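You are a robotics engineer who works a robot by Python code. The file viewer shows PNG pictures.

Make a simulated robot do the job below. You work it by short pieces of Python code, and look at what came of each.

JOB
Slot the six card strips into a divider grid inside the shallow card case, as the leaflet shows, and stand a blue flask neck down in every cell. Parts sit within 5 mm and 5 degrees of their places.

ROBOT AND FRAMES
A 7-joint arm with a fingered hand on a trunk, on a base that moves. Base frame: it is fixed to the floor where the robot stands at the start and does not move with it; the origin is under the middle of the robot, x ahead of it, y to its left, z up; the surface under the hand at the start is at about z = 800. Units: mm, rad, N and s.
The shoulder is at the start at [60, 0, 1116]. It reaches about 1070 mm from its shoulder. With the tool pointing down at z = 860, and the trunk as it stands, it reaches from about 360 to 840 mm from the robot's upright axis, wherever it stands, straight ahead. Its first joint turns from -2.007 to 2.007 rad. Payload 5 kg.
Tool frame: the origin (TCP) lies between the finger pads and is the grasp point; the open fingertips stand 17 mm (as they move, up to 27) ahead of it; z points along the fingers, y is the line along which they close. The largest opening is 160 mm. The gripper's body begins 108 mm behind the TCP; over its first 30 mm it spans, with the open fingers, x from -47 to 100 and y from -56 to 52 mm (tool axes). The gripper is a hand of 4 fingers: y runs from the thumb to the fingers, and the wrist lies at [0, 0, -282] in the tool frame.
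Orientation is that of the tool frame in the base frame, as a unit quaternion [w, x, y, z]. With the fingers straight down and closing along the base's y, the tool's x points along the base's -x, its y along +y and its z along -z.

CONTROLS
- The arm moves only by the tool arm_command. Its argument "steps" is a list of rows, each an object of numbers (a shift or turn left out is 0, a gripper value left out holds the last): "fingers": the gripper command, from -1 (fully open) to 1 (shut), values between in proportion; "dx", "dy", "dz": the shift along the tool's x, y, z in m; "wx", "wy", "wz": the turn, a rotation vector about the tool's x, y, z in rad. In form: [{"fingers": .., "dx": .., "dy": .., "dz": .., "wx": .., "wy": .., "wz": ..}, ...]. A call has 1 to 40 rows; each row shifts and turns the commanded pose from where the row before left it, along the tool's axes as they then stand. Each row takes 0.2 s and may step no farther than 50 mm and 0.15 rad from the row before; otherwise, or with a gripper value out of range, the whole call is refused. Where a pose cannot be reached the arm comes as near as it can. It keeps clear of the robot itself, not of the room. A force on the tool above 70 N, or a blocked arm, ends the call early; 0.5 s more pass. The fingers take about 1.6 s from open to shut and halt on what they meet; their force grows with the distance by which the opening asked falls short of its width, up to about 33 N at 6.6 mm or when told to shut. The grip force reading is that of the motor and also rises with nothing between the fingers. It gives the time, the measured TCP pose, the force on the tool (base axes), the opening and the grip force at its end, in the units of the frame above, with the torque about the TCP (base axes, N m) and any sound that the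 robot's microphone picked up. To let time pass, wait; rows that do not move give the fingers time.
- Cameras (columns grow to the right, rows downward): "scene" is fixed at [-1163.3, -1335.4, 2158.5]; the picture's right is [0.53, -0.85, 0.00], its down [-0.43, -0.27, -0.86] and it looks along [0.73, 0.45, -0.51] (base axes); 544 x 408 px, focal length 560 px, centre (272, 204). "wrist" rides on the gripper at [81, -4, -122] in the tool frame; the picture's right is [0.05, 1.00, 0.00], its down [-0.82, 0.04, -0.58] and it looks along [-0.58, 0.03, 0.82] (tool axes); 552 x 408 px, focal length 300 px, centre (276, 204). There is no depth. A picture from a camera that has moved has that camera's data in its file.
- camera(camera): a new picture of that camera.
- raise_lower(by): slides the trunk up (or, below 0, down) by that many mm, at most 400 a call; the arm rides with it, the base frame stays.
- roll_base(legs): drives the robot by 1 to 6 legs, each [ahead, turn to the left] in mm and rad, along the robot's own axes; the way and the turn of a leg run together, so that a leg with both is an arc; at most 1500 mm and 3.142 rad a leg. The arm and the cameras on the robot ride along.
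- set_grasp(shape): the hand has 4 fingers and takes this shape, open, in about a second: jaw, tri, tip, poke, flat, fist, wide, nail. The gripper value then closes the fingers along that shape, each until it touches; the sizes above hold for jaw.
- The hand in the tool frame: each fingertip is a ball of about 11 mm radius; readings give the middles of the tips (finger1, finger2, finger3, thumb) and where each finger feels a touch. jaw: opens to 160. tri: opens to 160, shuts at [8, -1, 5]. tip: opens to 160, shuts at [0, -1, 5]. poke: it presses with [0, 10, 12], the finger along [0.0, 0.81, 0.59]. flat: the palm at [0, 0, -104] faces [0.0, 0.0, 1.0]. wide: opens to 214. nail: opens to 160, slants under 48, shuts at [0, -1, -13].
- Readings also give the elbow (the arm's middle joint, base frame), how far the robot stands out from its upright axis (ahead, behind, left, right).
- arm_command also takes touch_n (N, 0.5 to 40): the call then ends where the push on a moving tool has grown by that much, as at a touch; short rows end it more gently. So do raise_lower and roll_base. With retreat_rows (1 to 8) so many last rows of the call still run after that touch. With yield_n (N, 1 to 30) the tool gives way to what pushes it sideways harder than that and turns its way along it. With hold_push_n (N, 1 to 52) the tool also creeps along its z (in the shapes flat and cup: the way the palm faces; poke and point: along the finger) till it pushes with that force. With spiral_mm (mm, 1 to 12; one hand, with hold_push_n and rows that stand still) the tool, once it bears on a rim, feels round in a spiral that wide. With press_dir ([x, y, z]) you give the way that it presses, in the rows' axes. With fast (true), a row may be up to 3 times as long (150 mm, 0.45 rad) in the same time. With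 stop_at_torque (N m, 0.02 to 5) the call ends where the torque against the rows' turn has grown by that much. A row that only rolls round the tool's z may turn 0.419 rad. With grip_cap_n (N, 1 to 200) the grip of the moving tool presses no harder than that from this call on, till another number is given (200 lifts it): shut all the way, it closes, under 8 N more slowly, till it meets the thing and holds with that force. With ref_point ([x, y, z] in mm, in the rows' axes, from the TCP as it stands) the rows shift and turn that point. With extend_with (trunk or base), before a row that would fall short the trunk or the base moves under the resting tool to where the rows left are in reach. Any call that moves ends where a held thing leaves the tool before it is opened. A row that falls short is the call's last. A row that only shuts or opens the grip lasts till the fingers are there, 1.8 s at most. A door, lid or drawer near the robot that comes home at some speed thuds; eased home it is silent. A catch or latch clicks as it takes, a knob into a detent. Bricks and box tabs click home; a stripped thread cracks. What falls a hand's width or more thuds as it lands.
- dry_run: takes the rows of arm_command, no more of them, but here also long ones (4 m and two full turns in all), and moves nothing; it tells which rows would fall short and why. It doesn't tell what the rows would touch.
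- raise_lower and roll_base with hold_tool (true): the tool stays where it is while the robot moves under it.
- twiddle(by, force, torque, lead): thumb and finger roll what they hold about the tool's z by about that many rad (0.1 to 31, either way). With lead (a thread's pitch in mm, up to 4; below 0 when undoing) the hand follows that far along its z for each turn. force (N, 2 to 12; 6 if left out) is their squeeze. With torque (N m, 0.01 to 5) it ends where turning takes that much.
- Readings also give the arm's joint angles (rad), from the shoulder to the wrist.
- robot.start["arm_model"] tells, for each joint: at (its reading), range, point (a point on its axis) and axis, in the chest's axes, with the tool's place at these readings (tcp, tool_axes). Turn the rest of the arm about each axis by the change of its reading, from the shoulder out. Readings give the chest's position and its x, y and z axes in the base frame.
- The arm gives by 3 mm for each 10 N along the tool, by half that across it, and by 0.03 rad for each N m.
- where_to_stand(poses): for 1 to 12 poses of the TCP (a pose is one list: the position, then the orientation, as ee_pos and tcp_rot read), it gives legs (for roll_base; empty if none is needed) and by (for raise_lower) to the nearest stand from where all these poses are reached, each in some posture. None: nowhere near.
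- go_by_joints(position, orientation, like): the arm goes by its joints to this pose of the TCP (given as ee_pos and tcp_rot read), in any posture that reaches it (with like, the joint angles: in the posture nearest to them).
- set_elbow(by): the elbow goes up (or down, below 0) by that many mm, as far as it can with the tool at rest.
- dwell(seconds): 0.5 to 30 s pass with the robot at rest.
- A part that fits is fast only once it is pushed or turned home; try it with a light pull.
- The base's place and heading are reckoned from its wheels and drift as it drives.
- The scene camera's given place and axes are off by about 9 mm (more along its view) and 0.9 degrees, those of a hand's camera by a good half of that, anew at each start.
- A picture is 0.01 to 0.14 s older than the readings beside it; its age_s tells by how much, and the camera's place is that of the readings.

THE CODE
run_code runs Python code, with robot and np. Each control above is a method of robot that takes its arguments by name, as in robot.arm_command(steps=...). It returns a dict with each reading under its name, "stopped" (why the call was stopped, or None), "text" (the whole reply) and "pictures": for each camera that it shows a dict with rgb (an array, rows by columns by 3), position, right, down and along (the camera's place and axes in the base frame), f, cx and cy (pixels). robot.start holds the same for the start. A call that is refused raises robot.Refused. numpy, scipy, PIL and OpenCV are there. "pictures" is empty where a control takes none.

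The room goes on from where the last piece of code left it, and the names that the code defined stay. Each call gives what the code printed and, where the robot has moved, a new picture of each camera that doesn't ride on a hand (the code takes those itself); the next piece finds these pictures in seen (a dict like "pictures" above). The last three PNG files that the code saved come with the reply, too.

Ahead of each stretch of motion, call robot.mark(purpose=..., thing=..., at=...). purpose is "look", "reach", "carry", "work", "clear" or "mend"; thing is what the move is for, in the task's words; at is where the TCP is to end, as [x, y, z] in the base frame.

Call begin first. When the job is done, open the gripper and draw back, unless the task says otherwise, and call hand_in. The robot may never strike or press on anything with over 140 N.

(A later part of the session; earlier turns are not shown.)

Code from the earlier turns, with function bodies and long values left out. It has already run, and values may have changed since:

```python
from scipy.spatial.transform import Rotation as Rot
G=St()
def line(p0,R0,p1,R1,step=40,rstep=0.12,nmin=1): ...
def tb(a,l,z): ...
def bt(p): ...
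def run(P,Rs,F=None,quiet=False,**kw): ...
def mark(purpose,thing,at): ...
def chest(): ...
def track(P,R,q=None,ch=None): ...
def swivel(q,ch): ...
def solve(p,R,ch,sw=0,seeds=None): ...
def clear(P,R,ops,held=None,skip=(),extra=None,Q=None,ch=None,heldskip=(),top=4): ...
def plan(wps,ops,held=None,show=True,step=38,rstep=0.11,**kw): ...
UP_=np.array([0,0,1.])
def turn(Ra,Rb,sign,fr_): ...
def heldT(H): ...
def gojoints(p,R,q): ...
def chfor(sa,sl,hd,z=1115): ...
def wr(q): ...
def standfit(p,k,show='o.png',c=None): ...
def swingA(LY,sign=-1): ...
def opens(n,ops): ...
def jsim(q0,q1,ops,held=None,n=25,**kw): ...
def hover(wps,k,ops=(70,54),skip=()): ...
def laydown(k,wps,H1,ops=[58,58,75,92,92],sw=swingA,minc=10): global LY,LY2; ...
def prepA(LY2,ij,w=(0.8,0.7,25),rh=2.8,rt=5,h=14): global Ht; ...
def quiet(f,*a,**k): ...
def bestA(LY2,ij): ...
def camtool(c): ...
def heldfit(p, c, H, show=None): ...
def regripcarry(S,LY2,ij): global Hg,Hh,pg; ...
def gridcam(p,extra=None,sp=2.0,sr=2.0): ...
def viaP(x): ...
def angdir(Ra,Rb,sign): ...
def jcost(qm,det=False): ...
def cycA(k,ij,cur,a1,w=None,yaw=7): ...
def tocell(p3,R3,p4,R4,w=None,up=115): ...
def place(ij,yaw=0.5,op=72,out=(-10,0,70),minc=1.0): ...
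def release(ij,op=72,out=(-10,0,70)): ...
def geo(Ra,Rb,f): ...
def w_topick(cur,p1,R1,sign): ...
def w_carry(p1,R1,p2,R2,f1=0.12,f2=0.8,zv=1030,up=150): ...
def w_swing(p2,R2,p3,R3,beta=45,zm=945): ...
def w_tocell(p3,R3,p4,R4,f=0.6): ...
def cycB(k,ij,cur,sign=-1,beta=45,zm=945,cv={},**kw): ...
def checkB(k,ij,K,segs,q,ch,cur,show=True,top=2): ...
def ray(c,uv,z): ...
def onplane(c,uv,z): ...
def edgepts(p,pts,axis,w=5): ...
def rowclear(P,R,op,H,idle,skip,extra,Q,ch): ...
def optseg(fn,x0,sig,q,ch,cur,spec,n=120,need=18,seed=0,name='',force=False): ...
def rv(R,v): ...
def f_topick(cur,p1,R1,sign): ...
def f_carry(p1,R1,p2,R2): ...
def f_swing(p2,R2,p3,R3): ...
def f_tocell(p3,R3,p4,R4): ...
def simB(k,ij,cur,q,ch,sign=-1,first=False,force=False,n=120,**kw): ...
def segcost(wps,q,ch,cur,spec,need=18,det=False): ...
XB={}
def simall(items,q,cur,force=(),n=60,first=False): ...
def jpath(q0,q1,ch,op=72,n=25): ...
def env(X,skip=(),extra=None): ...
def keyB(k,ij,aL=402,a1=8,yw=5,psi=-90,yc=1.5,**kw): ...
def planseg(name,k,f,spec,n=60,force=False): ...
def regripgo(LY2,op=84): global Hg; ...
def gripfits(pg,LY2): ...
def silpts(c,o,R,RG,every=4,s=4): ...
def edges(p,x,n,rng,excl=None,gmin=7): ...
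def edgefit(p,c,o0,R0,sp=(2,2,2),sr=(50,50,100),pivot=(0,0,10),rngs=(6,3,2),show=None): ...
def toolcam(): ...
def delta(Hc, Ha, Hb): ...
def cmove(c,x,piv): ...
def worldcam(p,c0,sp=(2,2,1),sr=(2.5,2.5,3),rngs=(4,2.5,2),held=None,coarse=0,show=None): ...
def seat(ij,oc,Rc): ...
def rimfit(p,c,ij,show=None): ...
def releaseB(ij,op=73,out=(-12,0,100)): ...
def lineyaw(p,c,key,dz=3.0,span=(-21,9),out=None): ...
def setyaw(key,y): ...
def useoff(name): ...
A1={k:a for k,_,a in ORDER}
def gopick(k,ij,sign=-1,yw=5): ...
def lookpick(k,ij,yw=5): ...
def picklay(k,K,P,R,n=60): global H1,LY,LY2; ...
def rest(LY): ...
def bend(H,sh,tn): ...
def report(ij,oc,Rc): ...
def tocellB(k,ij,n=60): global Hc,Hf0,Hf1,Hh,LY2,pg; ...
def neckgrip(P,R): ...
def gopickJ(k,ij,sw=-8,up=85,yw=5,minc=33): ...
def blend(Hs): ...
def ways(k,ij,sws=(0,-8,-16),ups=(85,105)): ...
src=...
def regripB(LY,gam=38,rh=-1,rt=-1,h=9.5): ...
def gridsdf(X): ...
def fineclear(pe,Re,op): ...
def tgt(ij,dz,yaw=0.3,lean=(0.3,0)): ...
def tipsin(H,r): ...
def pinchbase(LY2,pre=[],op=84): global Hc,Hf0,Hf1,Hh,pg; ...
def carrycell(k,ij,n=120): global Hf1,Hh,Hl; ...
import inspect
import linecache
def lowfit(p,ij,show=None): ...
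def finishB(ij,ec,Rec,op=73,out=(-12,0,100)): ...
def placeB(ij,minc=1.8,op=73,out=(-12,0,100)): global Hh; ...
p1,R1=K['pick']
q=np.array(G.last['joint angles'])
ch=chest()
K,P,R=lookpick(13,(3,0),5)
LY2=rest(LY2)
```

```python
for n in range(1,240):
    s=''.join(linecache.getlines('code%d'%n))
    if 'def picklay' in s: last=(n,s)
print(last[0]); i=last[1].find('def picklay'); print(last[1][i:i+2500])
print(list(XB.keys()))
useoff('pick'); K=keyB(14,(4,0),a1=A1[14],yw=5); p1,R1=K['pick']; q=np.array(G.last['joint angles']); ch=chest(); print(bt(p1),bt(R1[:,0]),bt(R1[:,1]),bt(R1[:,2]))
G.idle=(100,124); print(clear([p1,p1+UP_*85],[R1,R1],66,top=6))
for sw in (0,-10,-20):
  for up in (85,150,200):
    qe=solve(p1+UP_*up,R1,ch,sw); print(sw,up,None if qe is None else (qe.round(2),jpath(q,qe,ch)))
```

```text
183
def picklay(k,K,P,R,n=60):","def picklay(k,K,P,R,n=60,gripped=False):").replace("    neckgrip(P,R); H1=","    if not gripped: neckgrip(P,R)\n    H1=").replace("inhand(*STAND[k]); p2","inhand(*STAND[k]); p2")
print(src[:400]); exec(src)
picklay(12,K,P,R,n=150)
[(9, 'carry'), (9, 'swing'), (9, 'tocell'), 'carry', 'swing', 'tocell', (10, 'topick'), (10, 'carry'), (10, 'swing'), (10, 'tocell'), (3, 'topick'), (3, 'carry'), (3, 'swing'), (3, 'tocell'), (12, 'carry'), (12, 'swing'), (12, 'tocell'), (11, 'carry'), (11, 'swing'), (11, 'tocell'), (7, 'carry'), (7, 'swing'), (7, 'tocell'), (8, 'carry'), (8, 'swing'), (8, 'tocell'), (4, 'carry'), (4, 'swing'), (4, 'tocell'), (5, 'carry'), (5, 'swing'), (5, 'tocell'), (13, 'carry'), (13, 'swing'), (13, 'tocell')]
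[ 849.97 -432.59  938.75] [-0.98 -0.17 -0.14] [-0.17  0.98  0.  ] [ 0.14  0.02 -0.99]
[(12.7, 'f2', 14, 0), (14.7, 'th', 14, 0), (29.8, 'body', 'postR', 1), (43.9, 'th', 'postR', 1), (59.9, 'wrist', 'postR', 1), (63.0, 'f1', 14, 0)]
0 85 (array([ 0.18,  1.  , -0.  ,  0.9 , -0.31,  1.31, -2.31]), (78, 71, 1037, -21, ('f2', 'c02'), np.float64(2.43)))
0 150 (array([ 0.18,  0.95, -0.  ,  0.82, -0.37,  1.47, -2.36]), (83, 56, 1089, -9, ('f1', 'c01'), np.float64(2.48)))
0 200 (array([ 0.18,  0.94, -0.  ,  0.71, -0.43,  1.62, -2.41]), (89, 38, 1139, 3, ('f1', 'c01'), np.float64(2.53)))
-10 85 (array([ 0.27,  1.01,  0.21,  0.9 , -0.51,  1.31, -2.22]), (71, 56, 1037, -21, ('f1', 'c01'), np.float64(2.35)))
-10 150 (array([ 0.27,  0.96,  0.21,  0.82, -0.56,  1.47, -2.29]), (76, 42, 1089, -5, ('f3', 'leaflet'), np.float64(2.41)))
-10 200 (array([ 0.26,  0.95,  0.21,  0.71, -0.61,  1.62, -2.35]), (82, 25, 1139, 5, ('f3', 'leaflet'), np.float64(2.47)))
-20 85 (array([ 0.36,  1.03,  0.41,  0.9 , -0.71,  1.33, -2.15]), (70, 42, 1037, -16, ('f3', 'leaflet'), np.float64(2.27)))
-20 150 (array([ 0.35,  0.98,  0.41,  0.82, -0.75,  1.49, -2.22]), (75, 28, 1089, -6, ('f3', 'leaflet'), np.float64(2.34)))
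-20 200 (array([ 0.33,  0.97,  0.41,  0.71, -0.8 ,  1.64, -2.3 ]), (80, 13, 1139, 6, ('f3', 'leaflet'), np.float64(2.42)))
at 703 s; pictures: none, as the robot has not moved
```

```python
for a in (620,680):
  for l in (-380,-430):
    for z in (1130,1170):
      for sw in (0,-10):
        qe=solve(tb(a,l,z),R1,ch,sw); print(a,l,z,sw,qe.round(2),jpath(q,qe,ch))
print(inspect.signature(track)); print(src)
```

```text
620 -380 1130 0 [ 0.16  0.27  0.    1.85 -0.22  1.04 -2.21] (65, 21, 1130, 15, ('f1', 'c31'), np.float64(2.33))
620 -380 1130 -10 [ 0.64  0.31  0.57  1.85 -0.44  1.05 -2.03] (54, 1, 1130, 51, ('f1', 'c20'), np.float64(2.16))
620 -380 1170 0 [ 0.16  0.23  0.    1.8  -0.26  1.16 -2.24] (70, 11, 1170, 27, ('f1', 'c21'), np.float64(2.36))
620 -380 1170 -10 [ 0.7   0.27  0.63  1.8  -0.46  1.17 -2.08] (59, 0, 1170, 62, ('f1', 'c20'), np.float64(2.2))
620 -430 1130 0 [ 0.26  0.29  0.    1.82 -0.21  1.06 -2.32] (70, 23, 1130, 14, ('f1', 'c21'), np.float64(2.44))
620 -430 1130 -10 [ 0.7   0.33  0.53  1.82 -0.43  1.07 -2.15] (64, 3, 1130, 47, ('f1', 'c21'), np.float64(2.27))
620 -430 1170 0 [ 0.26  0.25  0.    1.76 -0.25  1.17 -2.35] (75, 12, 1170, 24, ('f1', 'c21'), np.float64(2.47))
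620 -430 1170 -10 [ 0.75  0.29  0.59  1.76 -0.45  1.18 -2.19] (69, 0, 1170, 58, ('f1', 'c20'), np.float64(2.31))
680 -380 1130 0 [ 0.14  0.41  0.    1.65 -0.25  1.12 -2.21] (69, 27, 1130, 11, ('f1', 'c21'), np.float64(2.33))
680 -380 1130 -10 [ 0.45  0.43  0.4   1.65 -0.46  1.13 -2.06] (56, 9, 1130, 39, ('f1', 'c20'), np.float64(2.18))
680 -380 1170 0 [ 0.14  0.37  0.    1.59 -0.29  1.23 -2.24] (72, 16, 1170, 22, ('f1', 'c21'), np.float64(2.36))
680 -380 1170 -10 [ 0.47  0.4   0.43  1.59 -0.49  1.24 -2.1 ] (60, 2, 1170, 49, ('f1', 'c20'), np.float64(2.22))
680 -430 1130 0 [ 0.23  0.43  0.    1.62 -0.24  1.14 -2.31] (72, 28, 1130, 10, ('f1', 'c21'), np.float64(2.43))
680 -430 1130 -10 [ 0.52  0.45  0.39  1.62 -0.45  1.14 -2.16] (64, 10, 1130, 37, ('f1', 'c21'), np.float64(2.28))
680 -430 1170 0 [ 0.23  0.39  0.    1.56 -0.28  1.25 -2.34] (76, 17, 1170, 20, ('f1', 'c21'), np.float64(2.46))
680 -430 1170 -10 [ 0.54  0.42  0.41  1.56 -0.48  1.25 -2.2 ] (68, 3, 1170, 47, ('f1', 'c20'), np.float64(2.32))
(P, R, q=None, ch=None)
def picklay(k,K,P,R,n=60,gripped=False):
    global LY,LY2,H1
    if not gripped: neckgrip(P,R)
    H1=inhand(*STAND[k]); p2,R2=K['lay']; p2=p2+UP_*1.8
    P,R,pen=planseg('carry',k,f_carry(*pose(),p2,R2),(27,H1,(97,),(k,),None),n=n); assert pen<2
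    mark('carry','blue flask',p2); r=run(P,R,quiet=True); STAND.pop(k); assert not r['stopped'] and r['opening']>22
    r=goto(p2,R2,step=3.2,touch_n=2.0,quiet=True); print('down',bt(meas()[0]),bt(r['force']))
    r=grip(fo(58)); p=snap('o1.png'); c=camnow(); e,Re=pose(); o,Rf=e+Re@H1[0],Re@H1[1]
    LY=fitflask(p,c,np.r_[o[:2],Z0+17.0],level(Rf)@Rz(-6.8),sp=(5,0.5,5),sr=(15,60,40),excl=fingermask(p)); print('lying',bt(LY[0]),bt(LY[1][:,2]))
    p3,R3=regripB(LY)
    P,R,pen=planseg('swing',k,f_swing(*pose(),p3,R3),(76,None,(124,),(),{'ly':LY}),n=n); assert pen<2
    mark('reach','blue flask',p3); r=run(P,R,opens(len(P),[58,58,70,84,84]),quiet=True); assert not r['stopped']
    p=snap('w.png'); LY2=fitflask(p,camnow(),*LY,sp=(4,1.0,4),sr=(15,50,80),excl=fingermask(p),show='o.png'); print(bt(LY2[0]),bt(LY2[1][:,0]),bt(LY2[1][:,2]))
at 703 s; pictures: none, as the robot has not moved
```

```python
pm=tb(640,-390,1150); qm=solve(pm,R1,ch,-10); print(qm,jpath(q,qm,ch))
Pl,Rl=line(pm,R1,p1+UP_*85,R1,30,0.1); Pd,Rd=line(p1+UP_*85,R1,p1,R1,30,0.1)
Q,E=track(Pl+Pd,Rl+Rd,qm,ch); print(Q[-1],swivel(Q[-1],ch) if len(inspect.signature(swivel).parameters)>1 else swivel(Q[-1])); print(clear(Pl+Pd,Rl+Rd,66,Q=Q,top=6))
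p2,R2=K['lay']; p2=p2+UP_*1.8; fn,x0,sig=f_carry(p1,R1,p2,R2)
print('turn',np.degrees(Rot.from_matrix(R2@R1.T).as_rotvec()))
x,P_,R_,Q_,pen=optseg(fn,XB[3,'carry'],sig,Q[-1],ch,(p1,R1),(27,K['H1'],(97,),(14,),None),n=300,name='carry'); XB[14,'carry']=x
print(np.array(Q_).round(2)); print(clear(P_,R_,27,K['H1'],skip=(14,),Q=Q_,top=6))
```

```text
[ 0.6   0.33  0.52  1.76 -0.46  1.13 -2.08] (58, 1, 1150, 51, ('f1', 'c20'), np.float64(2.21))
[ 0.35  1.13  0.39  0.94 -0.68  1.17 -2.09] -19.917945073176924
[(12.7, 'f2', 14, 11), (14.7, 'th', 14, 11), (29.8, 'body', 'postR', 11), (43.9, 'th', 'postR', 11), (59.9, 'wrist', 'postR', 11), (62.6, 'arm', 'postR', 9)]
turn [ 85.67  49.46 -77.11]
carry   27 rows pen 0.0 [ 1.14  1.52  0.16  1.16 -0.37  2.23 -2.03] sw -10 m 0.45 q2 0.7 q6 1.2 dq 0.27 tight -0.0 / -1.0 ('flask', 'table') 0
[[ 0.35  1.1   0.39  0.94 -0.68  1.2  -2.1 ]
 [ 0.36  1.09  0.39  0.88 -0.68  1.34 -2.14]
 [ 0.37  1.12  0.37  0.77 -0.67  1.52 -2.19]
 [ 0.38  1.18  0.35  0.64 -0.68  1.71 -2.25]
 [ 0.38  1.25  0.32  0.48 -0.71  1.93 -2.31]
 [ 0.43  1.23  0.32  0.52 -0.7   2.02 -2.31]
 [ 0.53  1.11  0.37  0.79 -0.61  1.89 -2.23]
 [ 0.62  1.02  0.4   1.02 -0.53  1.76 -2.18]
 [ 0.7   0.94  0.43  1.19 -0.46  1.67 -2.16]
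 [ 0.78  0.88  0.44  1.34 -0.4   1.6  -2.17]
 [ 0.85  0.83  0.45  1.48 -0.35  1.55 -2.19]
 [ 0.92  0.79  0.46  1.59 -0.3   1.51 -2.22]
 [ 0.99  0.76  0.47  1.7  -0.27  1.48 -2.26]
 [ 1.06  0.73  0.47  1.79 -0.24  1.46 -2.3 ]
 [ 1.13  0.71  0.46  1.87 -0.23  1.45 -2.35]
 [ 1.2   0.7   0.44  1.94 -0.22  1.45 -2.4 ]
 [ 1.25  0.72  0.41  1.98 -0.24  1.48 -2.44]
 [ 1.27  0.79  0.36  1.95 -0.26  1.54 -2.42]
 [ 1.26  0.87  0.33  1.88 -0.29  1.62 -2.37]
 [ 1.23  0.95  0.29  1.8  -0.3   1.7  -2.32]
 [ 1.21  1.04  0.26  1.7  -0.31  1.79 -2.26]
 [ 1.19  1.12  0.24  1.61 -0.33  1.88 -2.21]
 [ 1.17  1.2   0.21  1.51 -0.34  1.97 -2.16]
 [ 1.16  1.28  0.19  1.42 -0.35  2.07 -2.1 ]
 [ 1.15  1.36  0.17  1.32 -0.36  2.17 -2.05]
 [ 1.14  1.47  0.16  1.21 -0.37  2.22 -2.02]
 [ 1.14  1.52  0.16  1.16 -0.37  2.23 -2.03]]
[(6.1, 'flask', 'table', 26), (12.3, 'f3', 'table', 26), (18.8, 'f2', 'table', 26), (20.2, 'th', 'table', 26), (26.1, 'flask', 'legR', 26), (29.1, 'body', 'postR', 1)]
at 703 s; pictures: none, as the robot has not moved
```

```python
x=XB[14,'carry'].copy(); x[0]=-60; x[1]=5; x[2]=-45
x,P_,R_,Q_,pen=optseg(fn,x,sig,Q[-1],ch,(p1,R1),(27,K['H1'],(97,),(14,),None),n=200,name='carry'); print(x.round(1),np.array(Q_)[:,3].min())
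if pen<0.5: XB[14,'carry']=x
mark('reach','blue flask',p1); r=gojoints(pm,R1,qm); assert not r['stopped']
P,R,ok,cl=plan([(p1+UP_*85,R1)],66); assert ok and cl[0][0]>25
r=run(P,R,opens(len(P),[73,54])); assert not r['stopped']
K,P,R=lookpick(14,(4,0),5)
```

```text
carry   28 rows pen 0.0 [ 1.14  1.52  0.16  1.16 -0.37  2.23 -2.03] sw -10 m 0.57 q2 0.68 q6 1.2 dq 0.22 tight -0.0 / -1.0 ('flask', 'table') 0
[-60.    5.  -45.    0.2 -90.7  70.1 -23.4   0.2 -21.6 -48.9  25.7] 0.6002575157054736
t 707.3 tb [ 640.93 -389.46 1150.7 ] err [0.93 0.54 0.7 ] [-1.28  4.84  5.35] F [-0.07  0.19 -0.7 ] M [0.04, 0.01, 0.03] open 72.3 grip 0.0 stop 
    {'joint angles': [0.593, 0.333, 0.515, 1.744, -0.463, 1.15, -2.093]}
8 rows; every row is in reach | q [ 0.35  1.03  0.39  0.9  -0.69  1.34 -2.16] margin 0.69 [(29.8, 'body', 'postR', 7), (43.9, 'th', 'postR', 7), (59.9, 'wrist', 'postR', 7), (62.6, 'arm', 'postR', 7)]
t 709.3 tb [ 849.14 -434.97 1024.5 ] err [-0.83 -2.38  0.75] [1.44 3.5  1.53] F [-0.2  -0.92 -0.3 ] M [-0.04, -0.01, -0.01] open 53.7 grip 0.1 stop 
    {'joint angles': [0.349, 1.023, 0.379, 0.902, -0.677, 1.337, -2.171]}
neck [ 851.51 -428.49  939.67] moved [0.97 3.19 0.  ] score 62
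flask shift u,t,h [ 0.3  0.2 -0.1] turn [-0.2  0.1 -7.3] n 90 / 102 rms 0.43 mean -0.11
yaw 87.7 was 95.0
5 rows; every row is in reach | q [ 0.33  1.12  0.35  0.94 -0.65  1.16 -1.95] margin 0.86 [(8.7, 'f2', 14, 4), (10.3, 'th', 14, 4), (29.9, 'body', 'postR', 0), (45.3, 'th', 'postR', 0)]
at 709 s; pictures: scene, w.png, o.png
```

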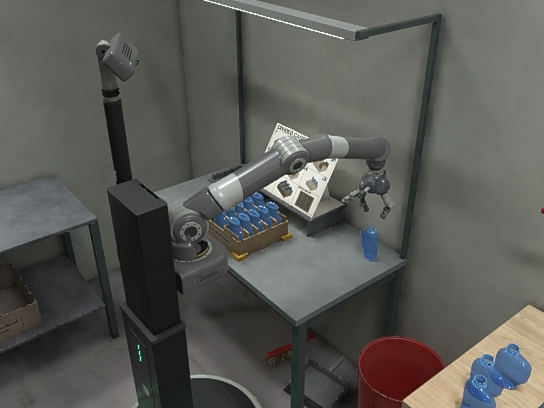

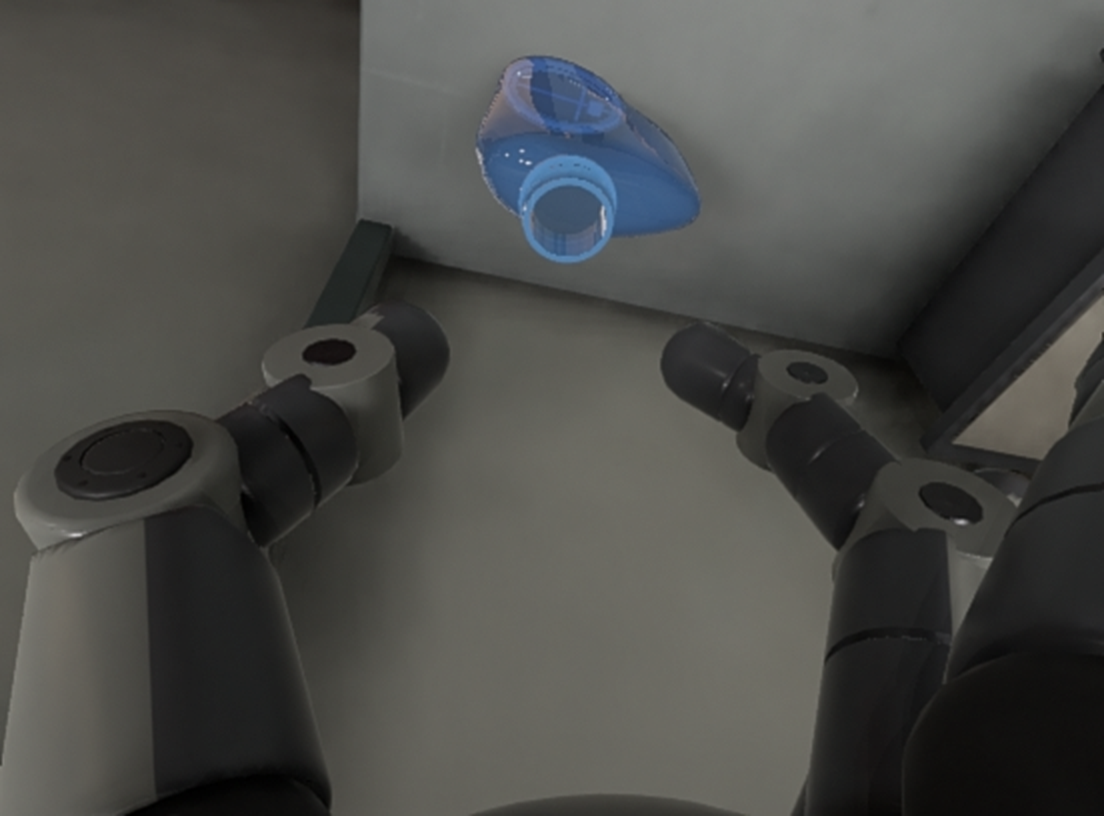

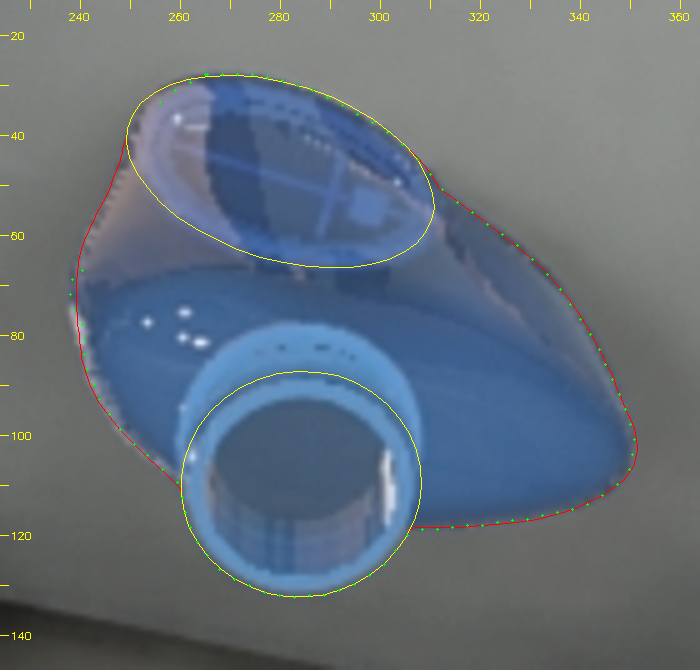

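```python
p1,R1=K['pick']; p2,R2=K['lay']; p2=p2+UP_*1.8; fn,x0,sig=f_carry(p1,R1,p2,R2); Q,E=track(P,R); ch=chest()
best=None
for xs in ([-70,0,-45,0.1,20,10,-30,0.05,0,0,0],[-70,0,-45,0.2,0,30,-30,0.1,0,-10,0]):
    x,P_,R_,Q_,pen=optseg(fn,np.array(xs,float),sig,Q[-1],ch,(p1,R1),(27,K['H1'],(97,),(14,),None),n=200,name='carry'); print(x.round(1),np.array(Q_)[:,3].min())
    if pen<0.3 and (best is None or len(P_)<best[0]): best=(len(P_),x,P_,R_,Q_)
if best: XB[14,'carry']=best[1]; print(np.array([bt(v) for v in best[2]]).round(0)); print(clear(best[2],best[3],27,K['H1'],skip=(14,),Q=best[4],top=6))
```

```text
carry   20 rows pen 0.0 [ 1.14  1.51  0.15  1.16 -0.37  2.23 -2.03] sw -10 m 0.63 q2 0.95 q6 1.19 dq 0.14 tight -0.0 / -1.0 ('flask', 'table') 0
[-70.    0.  -45.    0.1  20.   10.  -30.    0.    0.    0.    0. ] 0.8815992699861191
carry   21 rows pen 0.0 [ 1.15  1.51  0.17  1.16 -0.38  2.22 -2.02] sw -11 m 0.63 q2 0.96 q6 1.2 dq 0.16 tight -0.0 / -1.0 ('flask', 'table') 0
[-70.    0.  -45.    0.2   0.   30.  -30.    0.1   0.  -10.    0. ] 0.6615725772711786
[[ 851. -429.  957.]
 [ 842. -429.  991.]
 [ 821. -429. 1010.]
 [ 799. -430. 1025.]
 [ 773. -434. 1034.]
 [ 742. -442. 1036.]
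 [ 708. -453. 1031.]
 [ 673. -464. 1024.]
 [ 639. -475. 1018.]
 [ 604. -486. 1012.]
 [ 570. -498. 1005.]
 [ 535. -509.  999.]
 [ 501. -520.  992.]
 [ 471. -530.  981.]
 [ 444. -538.  966.]
 [ 424. -545.  945.]
 [ 413. -549.  916.]
 [ 405. -552.  882.]
 [ 401. -553.  845.]
 [ 401. -553.  827.]]
[(6.1, 'flask', 'table', 19), (12.3, 'f3', 'table', 19), (18.8, 'f2', 'table', 19), (20.2, 'th', 'table', 19), (26.1, 'flask', 'legR', 19), (33.6, 'body', 'postR', 0)]
at 709 s; pictures: none, as the robot has not moved
```

```python
picklay(14,K,P,R,n=220)
```

```text
neck grip 27.5 14.0 None [None, [-0.3, 15.7, 7.5], None, [1.9, -16.9, 3.7]] [ 0.07 -0.19 -0.7 ]
carry   20 rows pen 0.0 [ 1.13  1.51  0.15  1.16 -0.37  2.23 -2.03] sw -10 m 0.63 q2 0.95 q6 1.19 dq 0.14 tight -0.0 / -1.0 ('flask', 'table') 0
every row is in reach
down [ 401.16 -553.32  820.6 ] [ 0.4  -0.81 -0.6 ]
flask shift u,t,h [-1.7  0.5 -0.9] turn [-1.4  2.4  0.6] n 135 / 135 rms 0.6 mean 0.03
lying [ 397.03 -414.29  816.64] [ 0.04 -1.    0.02]
swing   26 rows pen 0.0 [ 0.19  0.91  0.56  2.38 -1.91  1.59 -1.91] sw -28 m 0.18 q2 0.91 q6 1.59 dq 0.12 tight 13.9 / 12.9 ('f2', 'table') 0
every row is in reach
flask shift u,t,h [-2.3  0.6  1.9] turn [-0.3 -0.7 -0.1] n 157 / 157 rms 0.53 mean -0.0
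[ 395.7  -416.25  817.08] [ 0.99  0.03 -0.11] [ 0.03 -1.    0.03]
at 726 s; pictures: scene, o1.png, w.png, o.png
```

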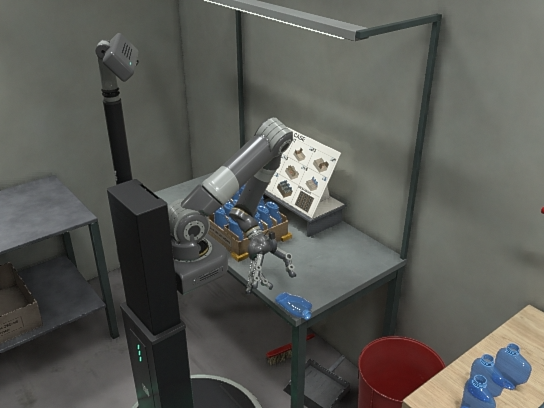

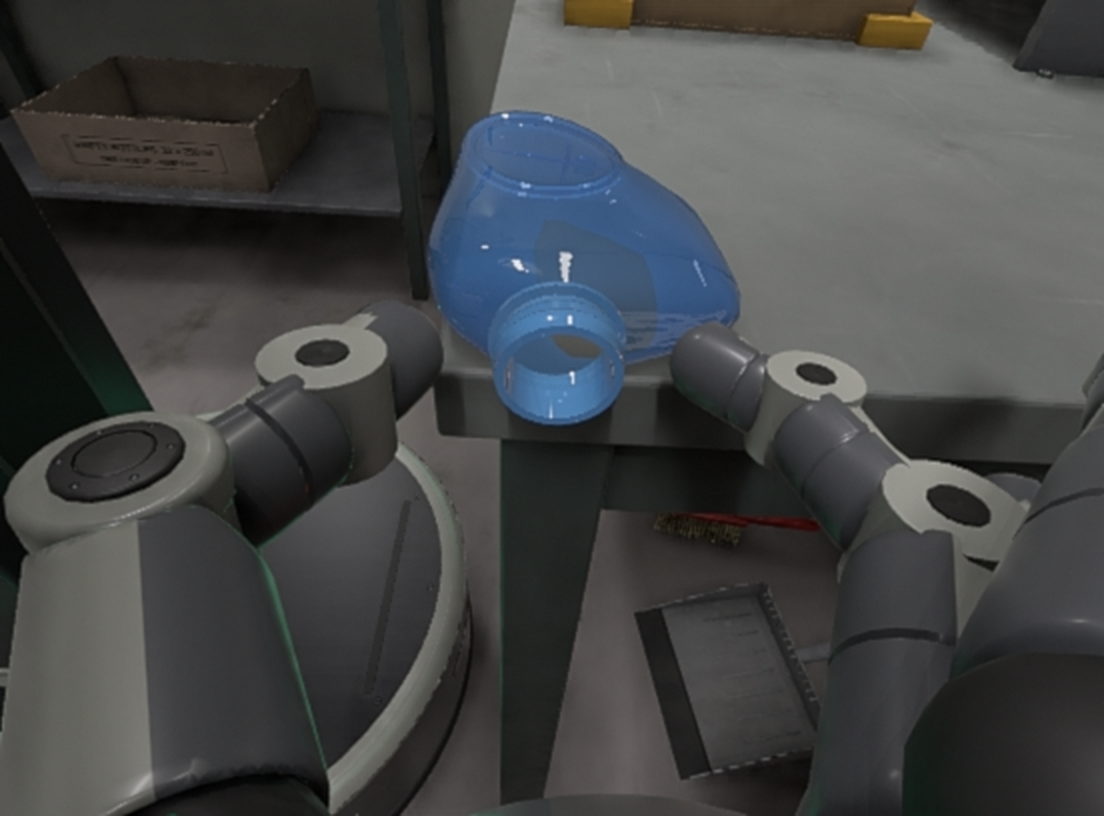

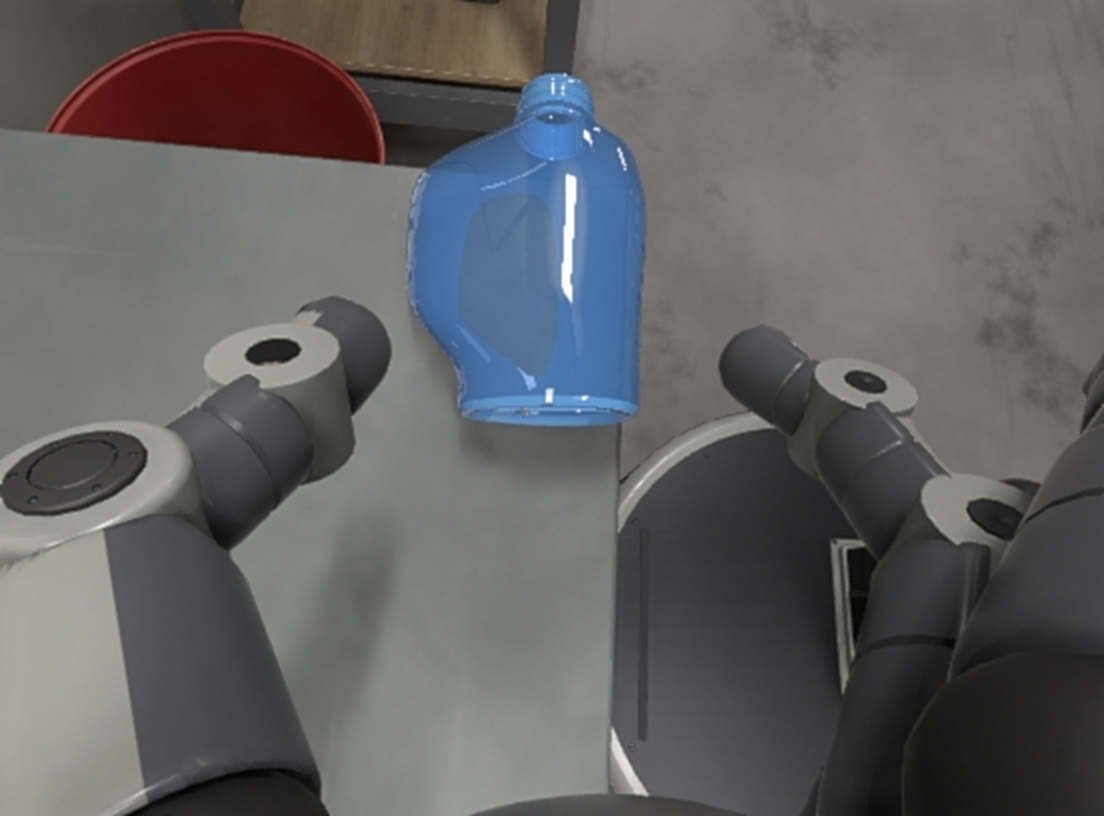

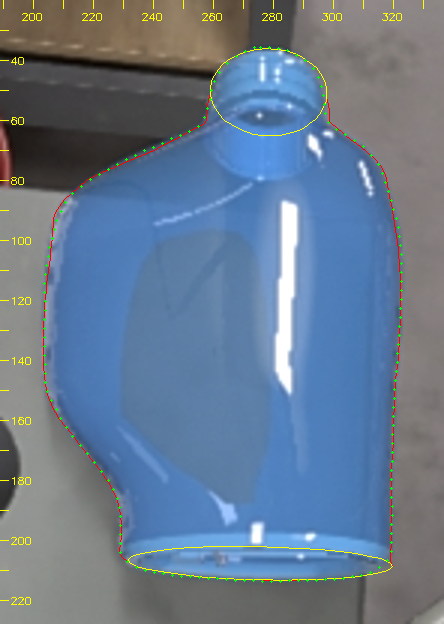

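```python
LY2=rest(LY2); pinchbase(LY2)
```

```text
4 rows; every row is in reach | q [ 0.15  1.1   0.45  2.29 -2.03  1.55 -1.8 ] margin 0.19 [(6.5, 'th', 'table', 3), (7.6, 'th', 'ly', 3), (9.1, 'f2', 'ly', 3), (21.1, 'f2', 'table', 3)]
touch None [ 0.03 -0.09 -0.6 ] [ 1.57 -1.09  0.91]
60.1 11.7 [None, [1.4, 32.4, 6.4], None, [-1.0, -34.0, 8.3]] [-0.29  0.21  0.2 ]
flask shift u,t,h [0.7 0.  0.7] turn [-0.  -0.3 -2.2] n 150 / 150 rms 0.74 mean -0.09
edge shift u,t,h [-0.2 -1.7  0.5] turn [-1.5  0.2 -0.6] n 111 rms 0.56 mean 0.02
tips [[42.1, 7.6, 8.8], [-39.5, -4.8, 10.1]]
lifted 60.1 11.8 [None, [1.9, 32.7, 6.1], None, [-1.4, -34.1, 8.3]] None
edge shift u,t,h [ 0.2 -0.2  0.2] turn [ 1.7 -0.3  1.1] n 111 rms 0.54 mean 0.04
tips [[42.0, 6.9, 8.2], [-39.8, -3.9, 10.3]]
at 730 s; pictures: scene, w.png, o.png
```

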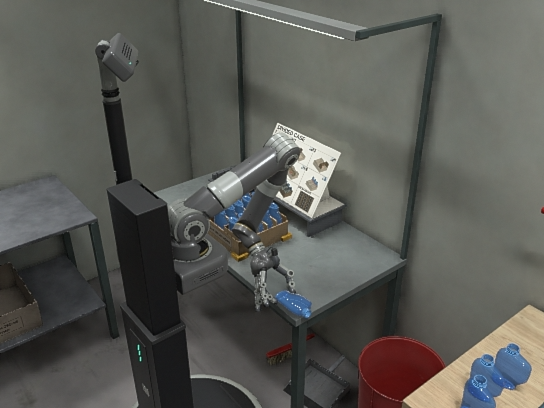

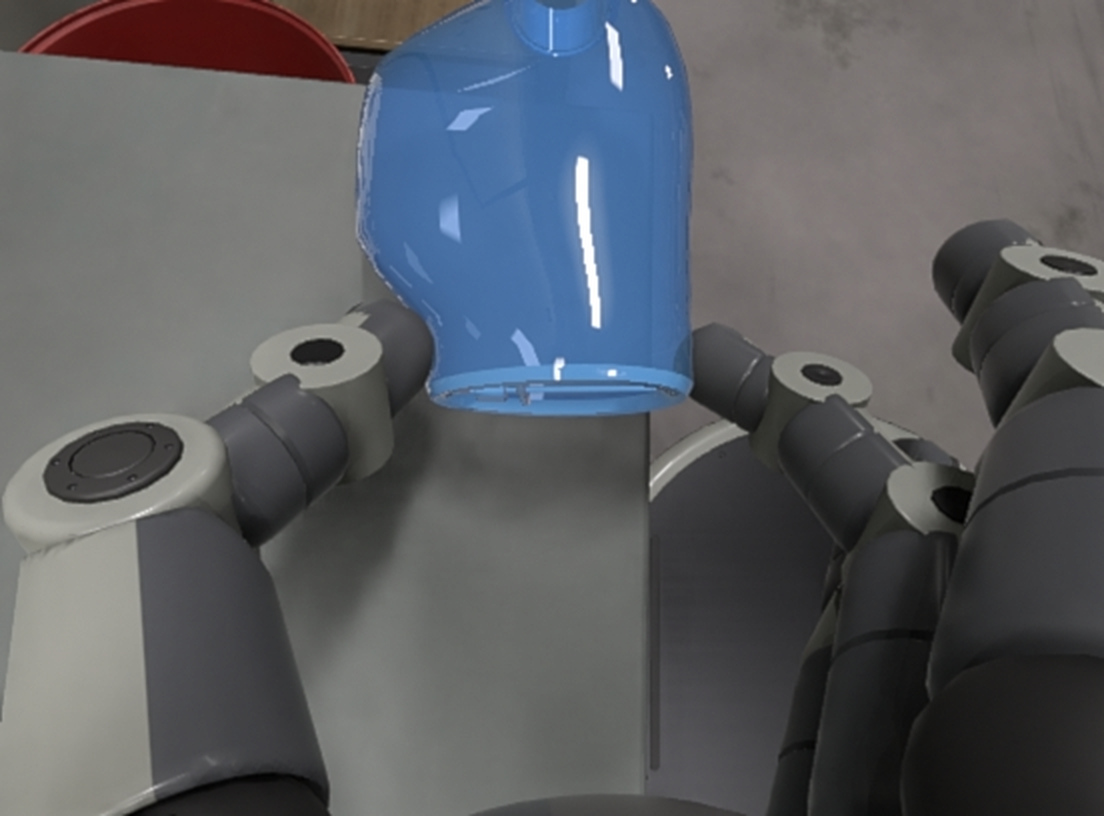

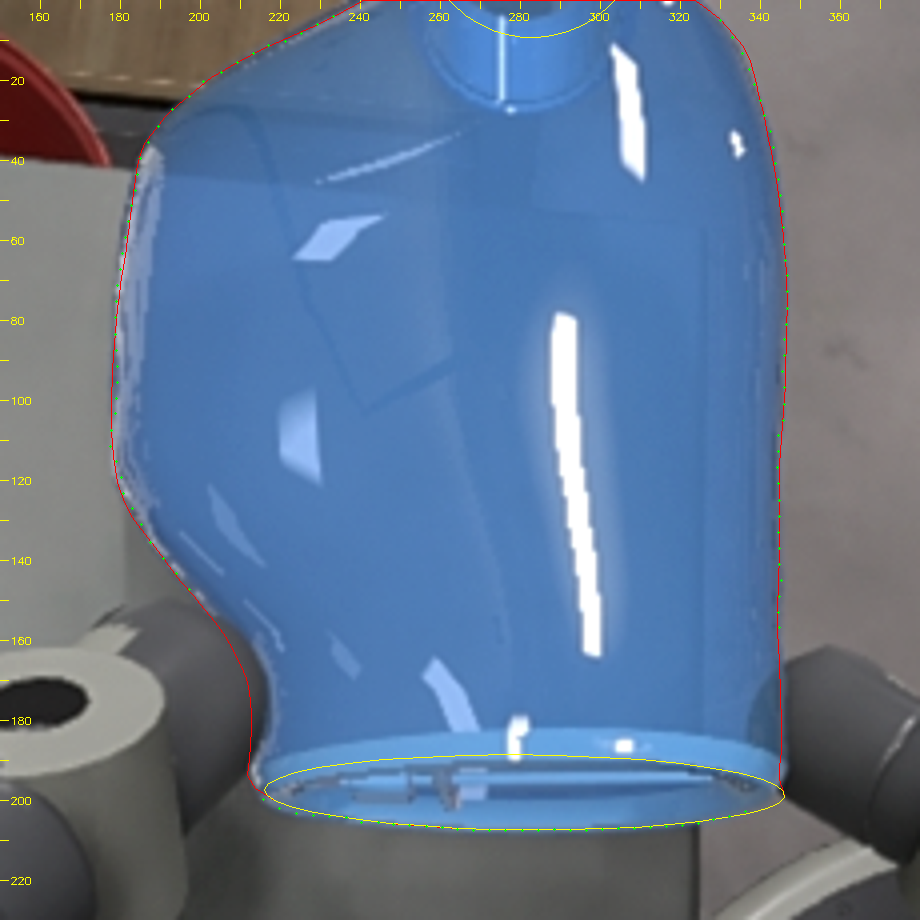

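```python
carrycell(14,(4,0),n=200)
```

```text
roll of earlier grips against this fit [-2.4 -1.6 -3.6 -3.3 -0.7 -1.2 -0.9 -2.1 -2.3 -0.9]
tocell  25 rows pen 0.0 [-0.65  0.68  0.74  1.79 -1.68  1.39  0.22] sw -25 m 0.2 q2 0.52 q6 1.31 dq 0.18 tight 18.3 / 18.0 ('flask', 'c41') 22
every row is in reach
59.6 11.9 [None, [1.6, 32.2, 6.1], None, [-1.8, -33.6, 8.2]]
edge shift u,t,h [ 0.   0.2 -0.2] turn [-0.1  0.3 -1.2] n 111 rms 0.58 mean 0.02
cam [ 4.6 -0.1 -1.1] [-1.4  3.8 -1.3] {'g3': (3, -0.1), 'Rt1': (2, 1.9), 'Rwt': (1, -0.4), 'cL': (2, 0.1)} {'c00': (30, -0.3, 0.8), 'c01': (16, -0.3, 0.4), 'c02': (27, -0.1, 0.7), 'c12': (31, -0.5, 0.5), 'c11': (23, -0.5, 0.6), 'c10': (29, -0.6, 0.5), 'c22': (36, -0.4, 0.4), 'c32': (33, -0.3, 0.6), 'c21': (27, -0.5, 0.6), 'c31': (38, -0.2, 0.7), 'c41': (36, -0.5, 0.7), 'c20': (31, -0.6, 0.5), 'c30': (36, -0.7, 0.6)}
tool by picture - est [ 4.4 -0.4 -1.6]
base [  4.2  -1.1 116.7] neck [  4.3  -0.6 116.7] turn [ 0.  -0.2  0. ]
at 735 s; pictures: scene, w.png, o1.png, o.png
```

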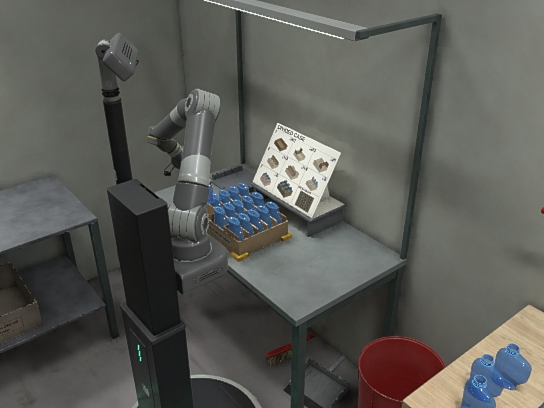

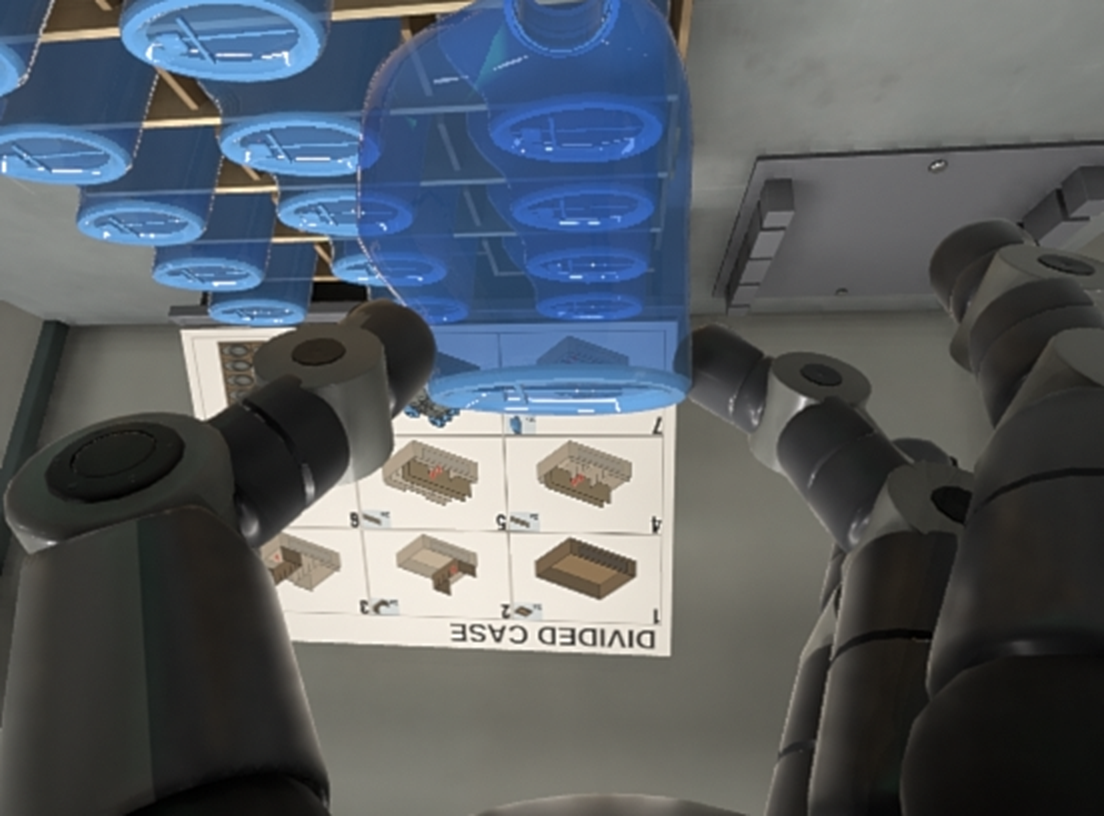

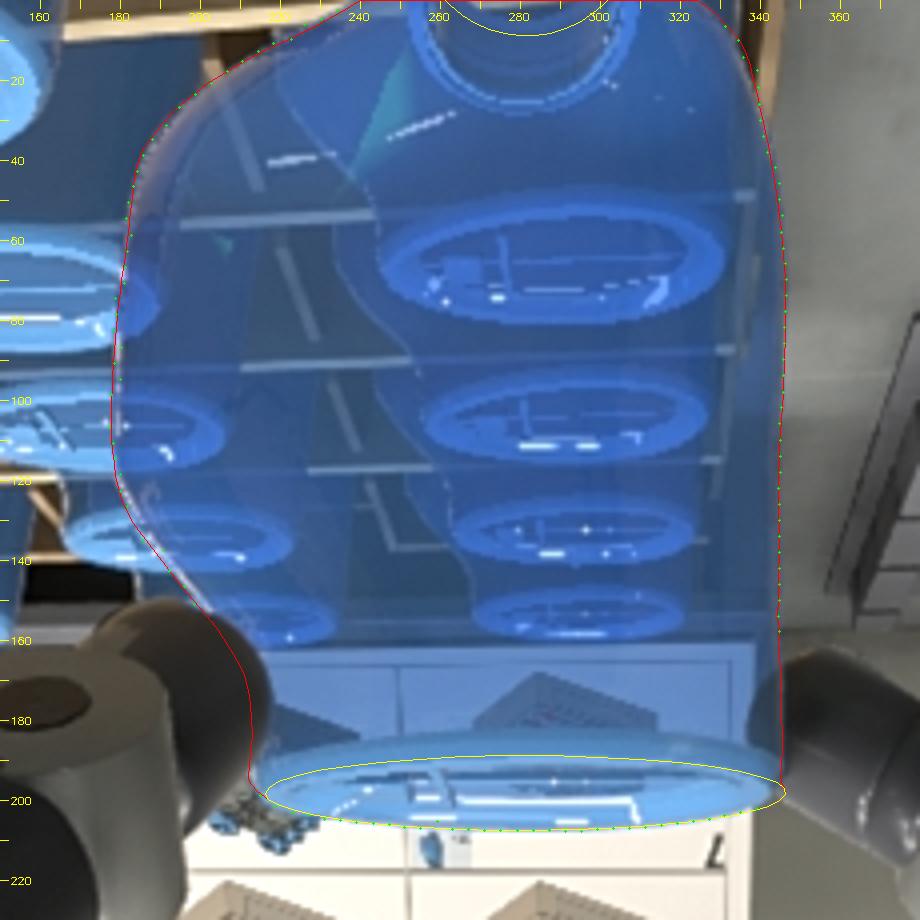

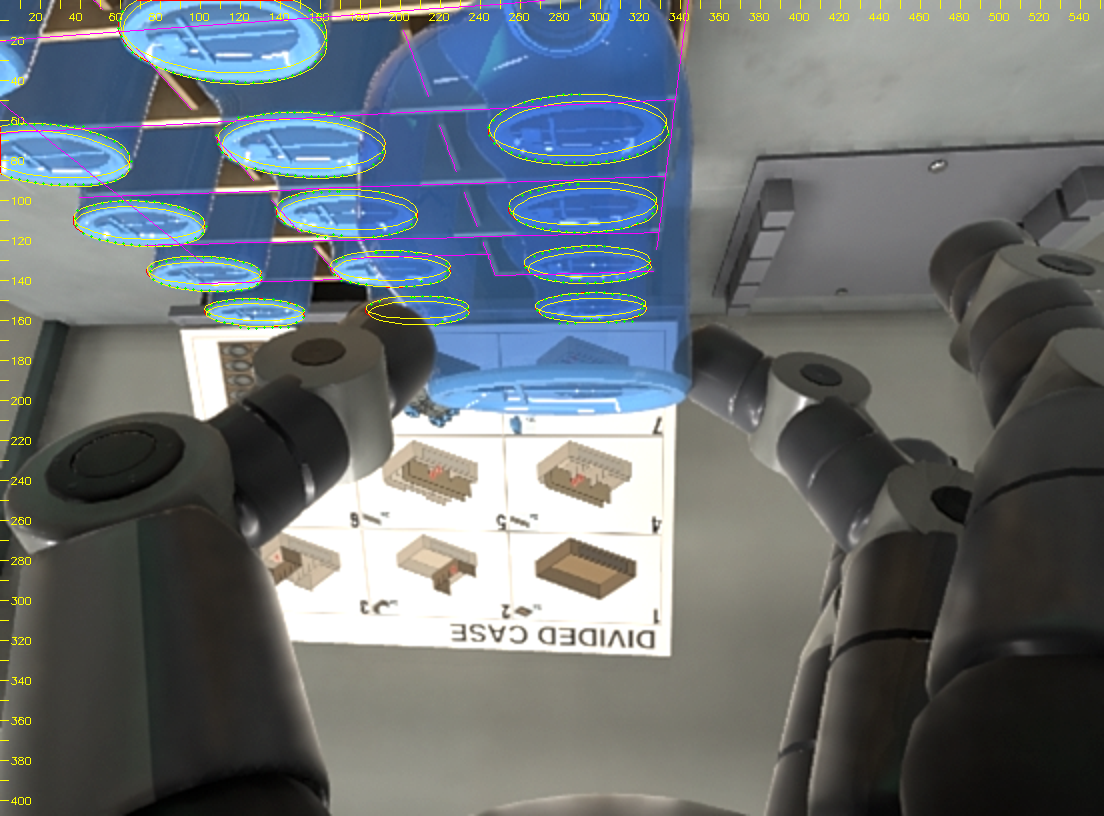

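```python
placeB((4,0))
```

```text
neck by references - by own grip [[0.1, -0.1, -0.2], [0.4, -0.3, -0.2], [-0.1, -0.3, -0.1], [-0.5, -0.5, -0.1], [0.0, -0.4, -0.1], [-1.5, -1.5, -0.1], [0.6, -0.8, -0.2], [-0.0, -1.1, -0.2], [-0.2, -0.7, -0.1], [0.3, -0.4, -0.1]]
roll of earlier grips against this fit [-1.1 -0.4 -2.3 -2.1  0.5  0.   0.3 -0.9 -1.   0.3]
every row is in reach [(14.0, 'th', 'c41'), (20.9, 'th', 'grid'), (23.8, 'f2', 'grid'), (26.4, 'f2', 'c30')]
force [-0.59 -0.43 -0.2 ]
cam [ 1.  -0.6  0.8] [ 5.8 -2.1 -2.4] {'g3': (1, 1.1), 'Lt3': (1, -1.0), 'Lt4': (3, -0.0), 'Lwt': (3, 0.4), 'cL': (1, -1.4), 'cF': (9, -0.1)} {'c00': (31, -0.2, 0.7), 'c01': (24, -0.0, 0.5), 'c11': (15, -0.5, 0.8), 'c10': (36, -0.0, 0.7), 'c22': (8, 0.2, 0.8), 'c32': (18, -1.1, 0.4), 'c41': (43, -0.5, 1.1), 'c20': (34, 0.1, 0.9), 'c30': (25, -0.0, 1.0)}
base [ 0.1 -0.9  9. ] neck [0.5 0.9 9. ] turn [ 0.2 -0.7 -0.3]
cam [-1.2 -0.6  0.8] [ 5.4 -2.1 -1.5] {'g3': (1, 1.1), 'Lt3': (1, -1.0), 'Lt4': (3, -0.0), 'Lwt': (2, 0.4), 'cL': (1, -1.2), 'cF': (9, -0.0)} {'c00': (31, -0.2, 0.6), 'c01': (23, -0.0, 0.6), 'c11': (15, -0.6, 0.6), 'c10': (35, -0.1, 0.6), 'c22': (10, 0.3, 1.1), 'c32': (20, -1.0, 0.5), 'c41': (43, -0.6, 1.1), 'c20': (35, 0.2, 0.9), 'c30': (26, -0.1, 1.0)}
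base [-0.1 -0.8  9.1] neck [0.3 0.9 9.1] turn [ 0.2 -0.7 -0.3]
cam [-3.1 -0.3  0.9] [ 5.1 -1.7 -2.9] {'Lt3': (1, -0.9), 'Lt4': (3, 0.0), 'Lwt': (3, 0.4), 'Rt0': (1, 1.8), 'cL': (1, -1.2), 'cF': (9, -0.1)} {'c00': (31, -0.2, 0.6), 'c01': (24, -0.1, 0.6), 'c11': (15, -0.5, 0.6), 'c10': (37, -0.1, 0.7), 'c22': (11, 0.2, 1.1), 'c32': (18, -0.9, 0.5), 'c41': (43, -0.5, 1.2), 'c20': (34, 0.1, 0.9), 'c30': (26, 0.4, 0.7)}
base [-0.  -0.7  9.1] neck [0.3 1.  9.1] turn [ 0.1 -0.7 -0.2]
base [-0.  -0.7  9.1] neck [0.3 1.  9.1] turn [ 0.1 -0.7 -0.2]
t 738.7 tb [449.18 174.84 937.8 ] err [-3.77  1.46  3.98] [-3.19  0.34  7.74] F [-0.92  0.2   0.  ] M [0.01, 0.03, -0.01] open 59.6 grip 11.8 stop stopped in row 5: the force on the tool changed by as much as was asked; the commanded pos
    {'touch': [None, [2.2, 32.9, 6.2], None, [-0.8, -34.2, 7.7]], 'joint angles': [-0.719, 0.894, 0.651, 1.799, -1.859, 1.318, 0.473]}
touch at -0.5 [-0.92  0.2   0.  ] [None, [2.2, 32.9, 6.2], None, [-0.8, -34.2, 7.7]]
open 72.1 None
t 741.9 tb [ 437.16  174.79 1038.4 ] err [-0.02 -0.14  0.6 ] [0. 0. 0.] F [ 0.07 -0.19  0.2 ] M [-0.01, -0.0, 0.0] open 72.1 grip 0.0 stop 
    {'joint angles': [-0.677, 0.705, 0.738, 1.817, -1.712, 1.386, 0.298]}
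cam [ 2.5  0.5 -0.5] [ 0.1  0.4 -5.6] {'g0': (1, 0.8), 'g1': (1, 0.7), 'g2': (1, 0.6), 'g3': (1, 0.6), 'Lt0': (2, 0.0), 'Lt1': (2, -0.1), 'Lt2': (2, -0.1), 'Lt3': (3, 0.0), 'Lt4': (3, 0.1), 'Lwt2': (1, 0.6), 'Rt0': (2, 0.7), 'Rt1': (1, 0.6), 'Rt4': (1, 0.4), 'cL': (8, -0.1)} {'c00': (29, -0.5, 0.4), 'c01': (14, -0.5, 0.4), 'c12': (30, -0.4, 0.7), 'c11': (18, -0.6, 0.5), 'c10': (33, -0.4, 0.7), 'c22': (34, -0.4, 0.6), 'c32': (39, -0.4, 0.7), 'c42': (12, -1.1, 0.7), 'c21': (36, -0.4, 0.6), 'c31': (44, -0.3, 0.7), 'c41': (53, -0.2, 0.8), 'c20': (38, -0.3, 0.7), 'c30': (46, -0.3, 0.5)}
cell (4, 0) off x,y,yaw [-1.1 -0.9 -2.1] n 74 rms 0.78
yaw by mould line (0.2, 21)
at 742 s; pictures: scene, o1.png, w.png, o.png
```

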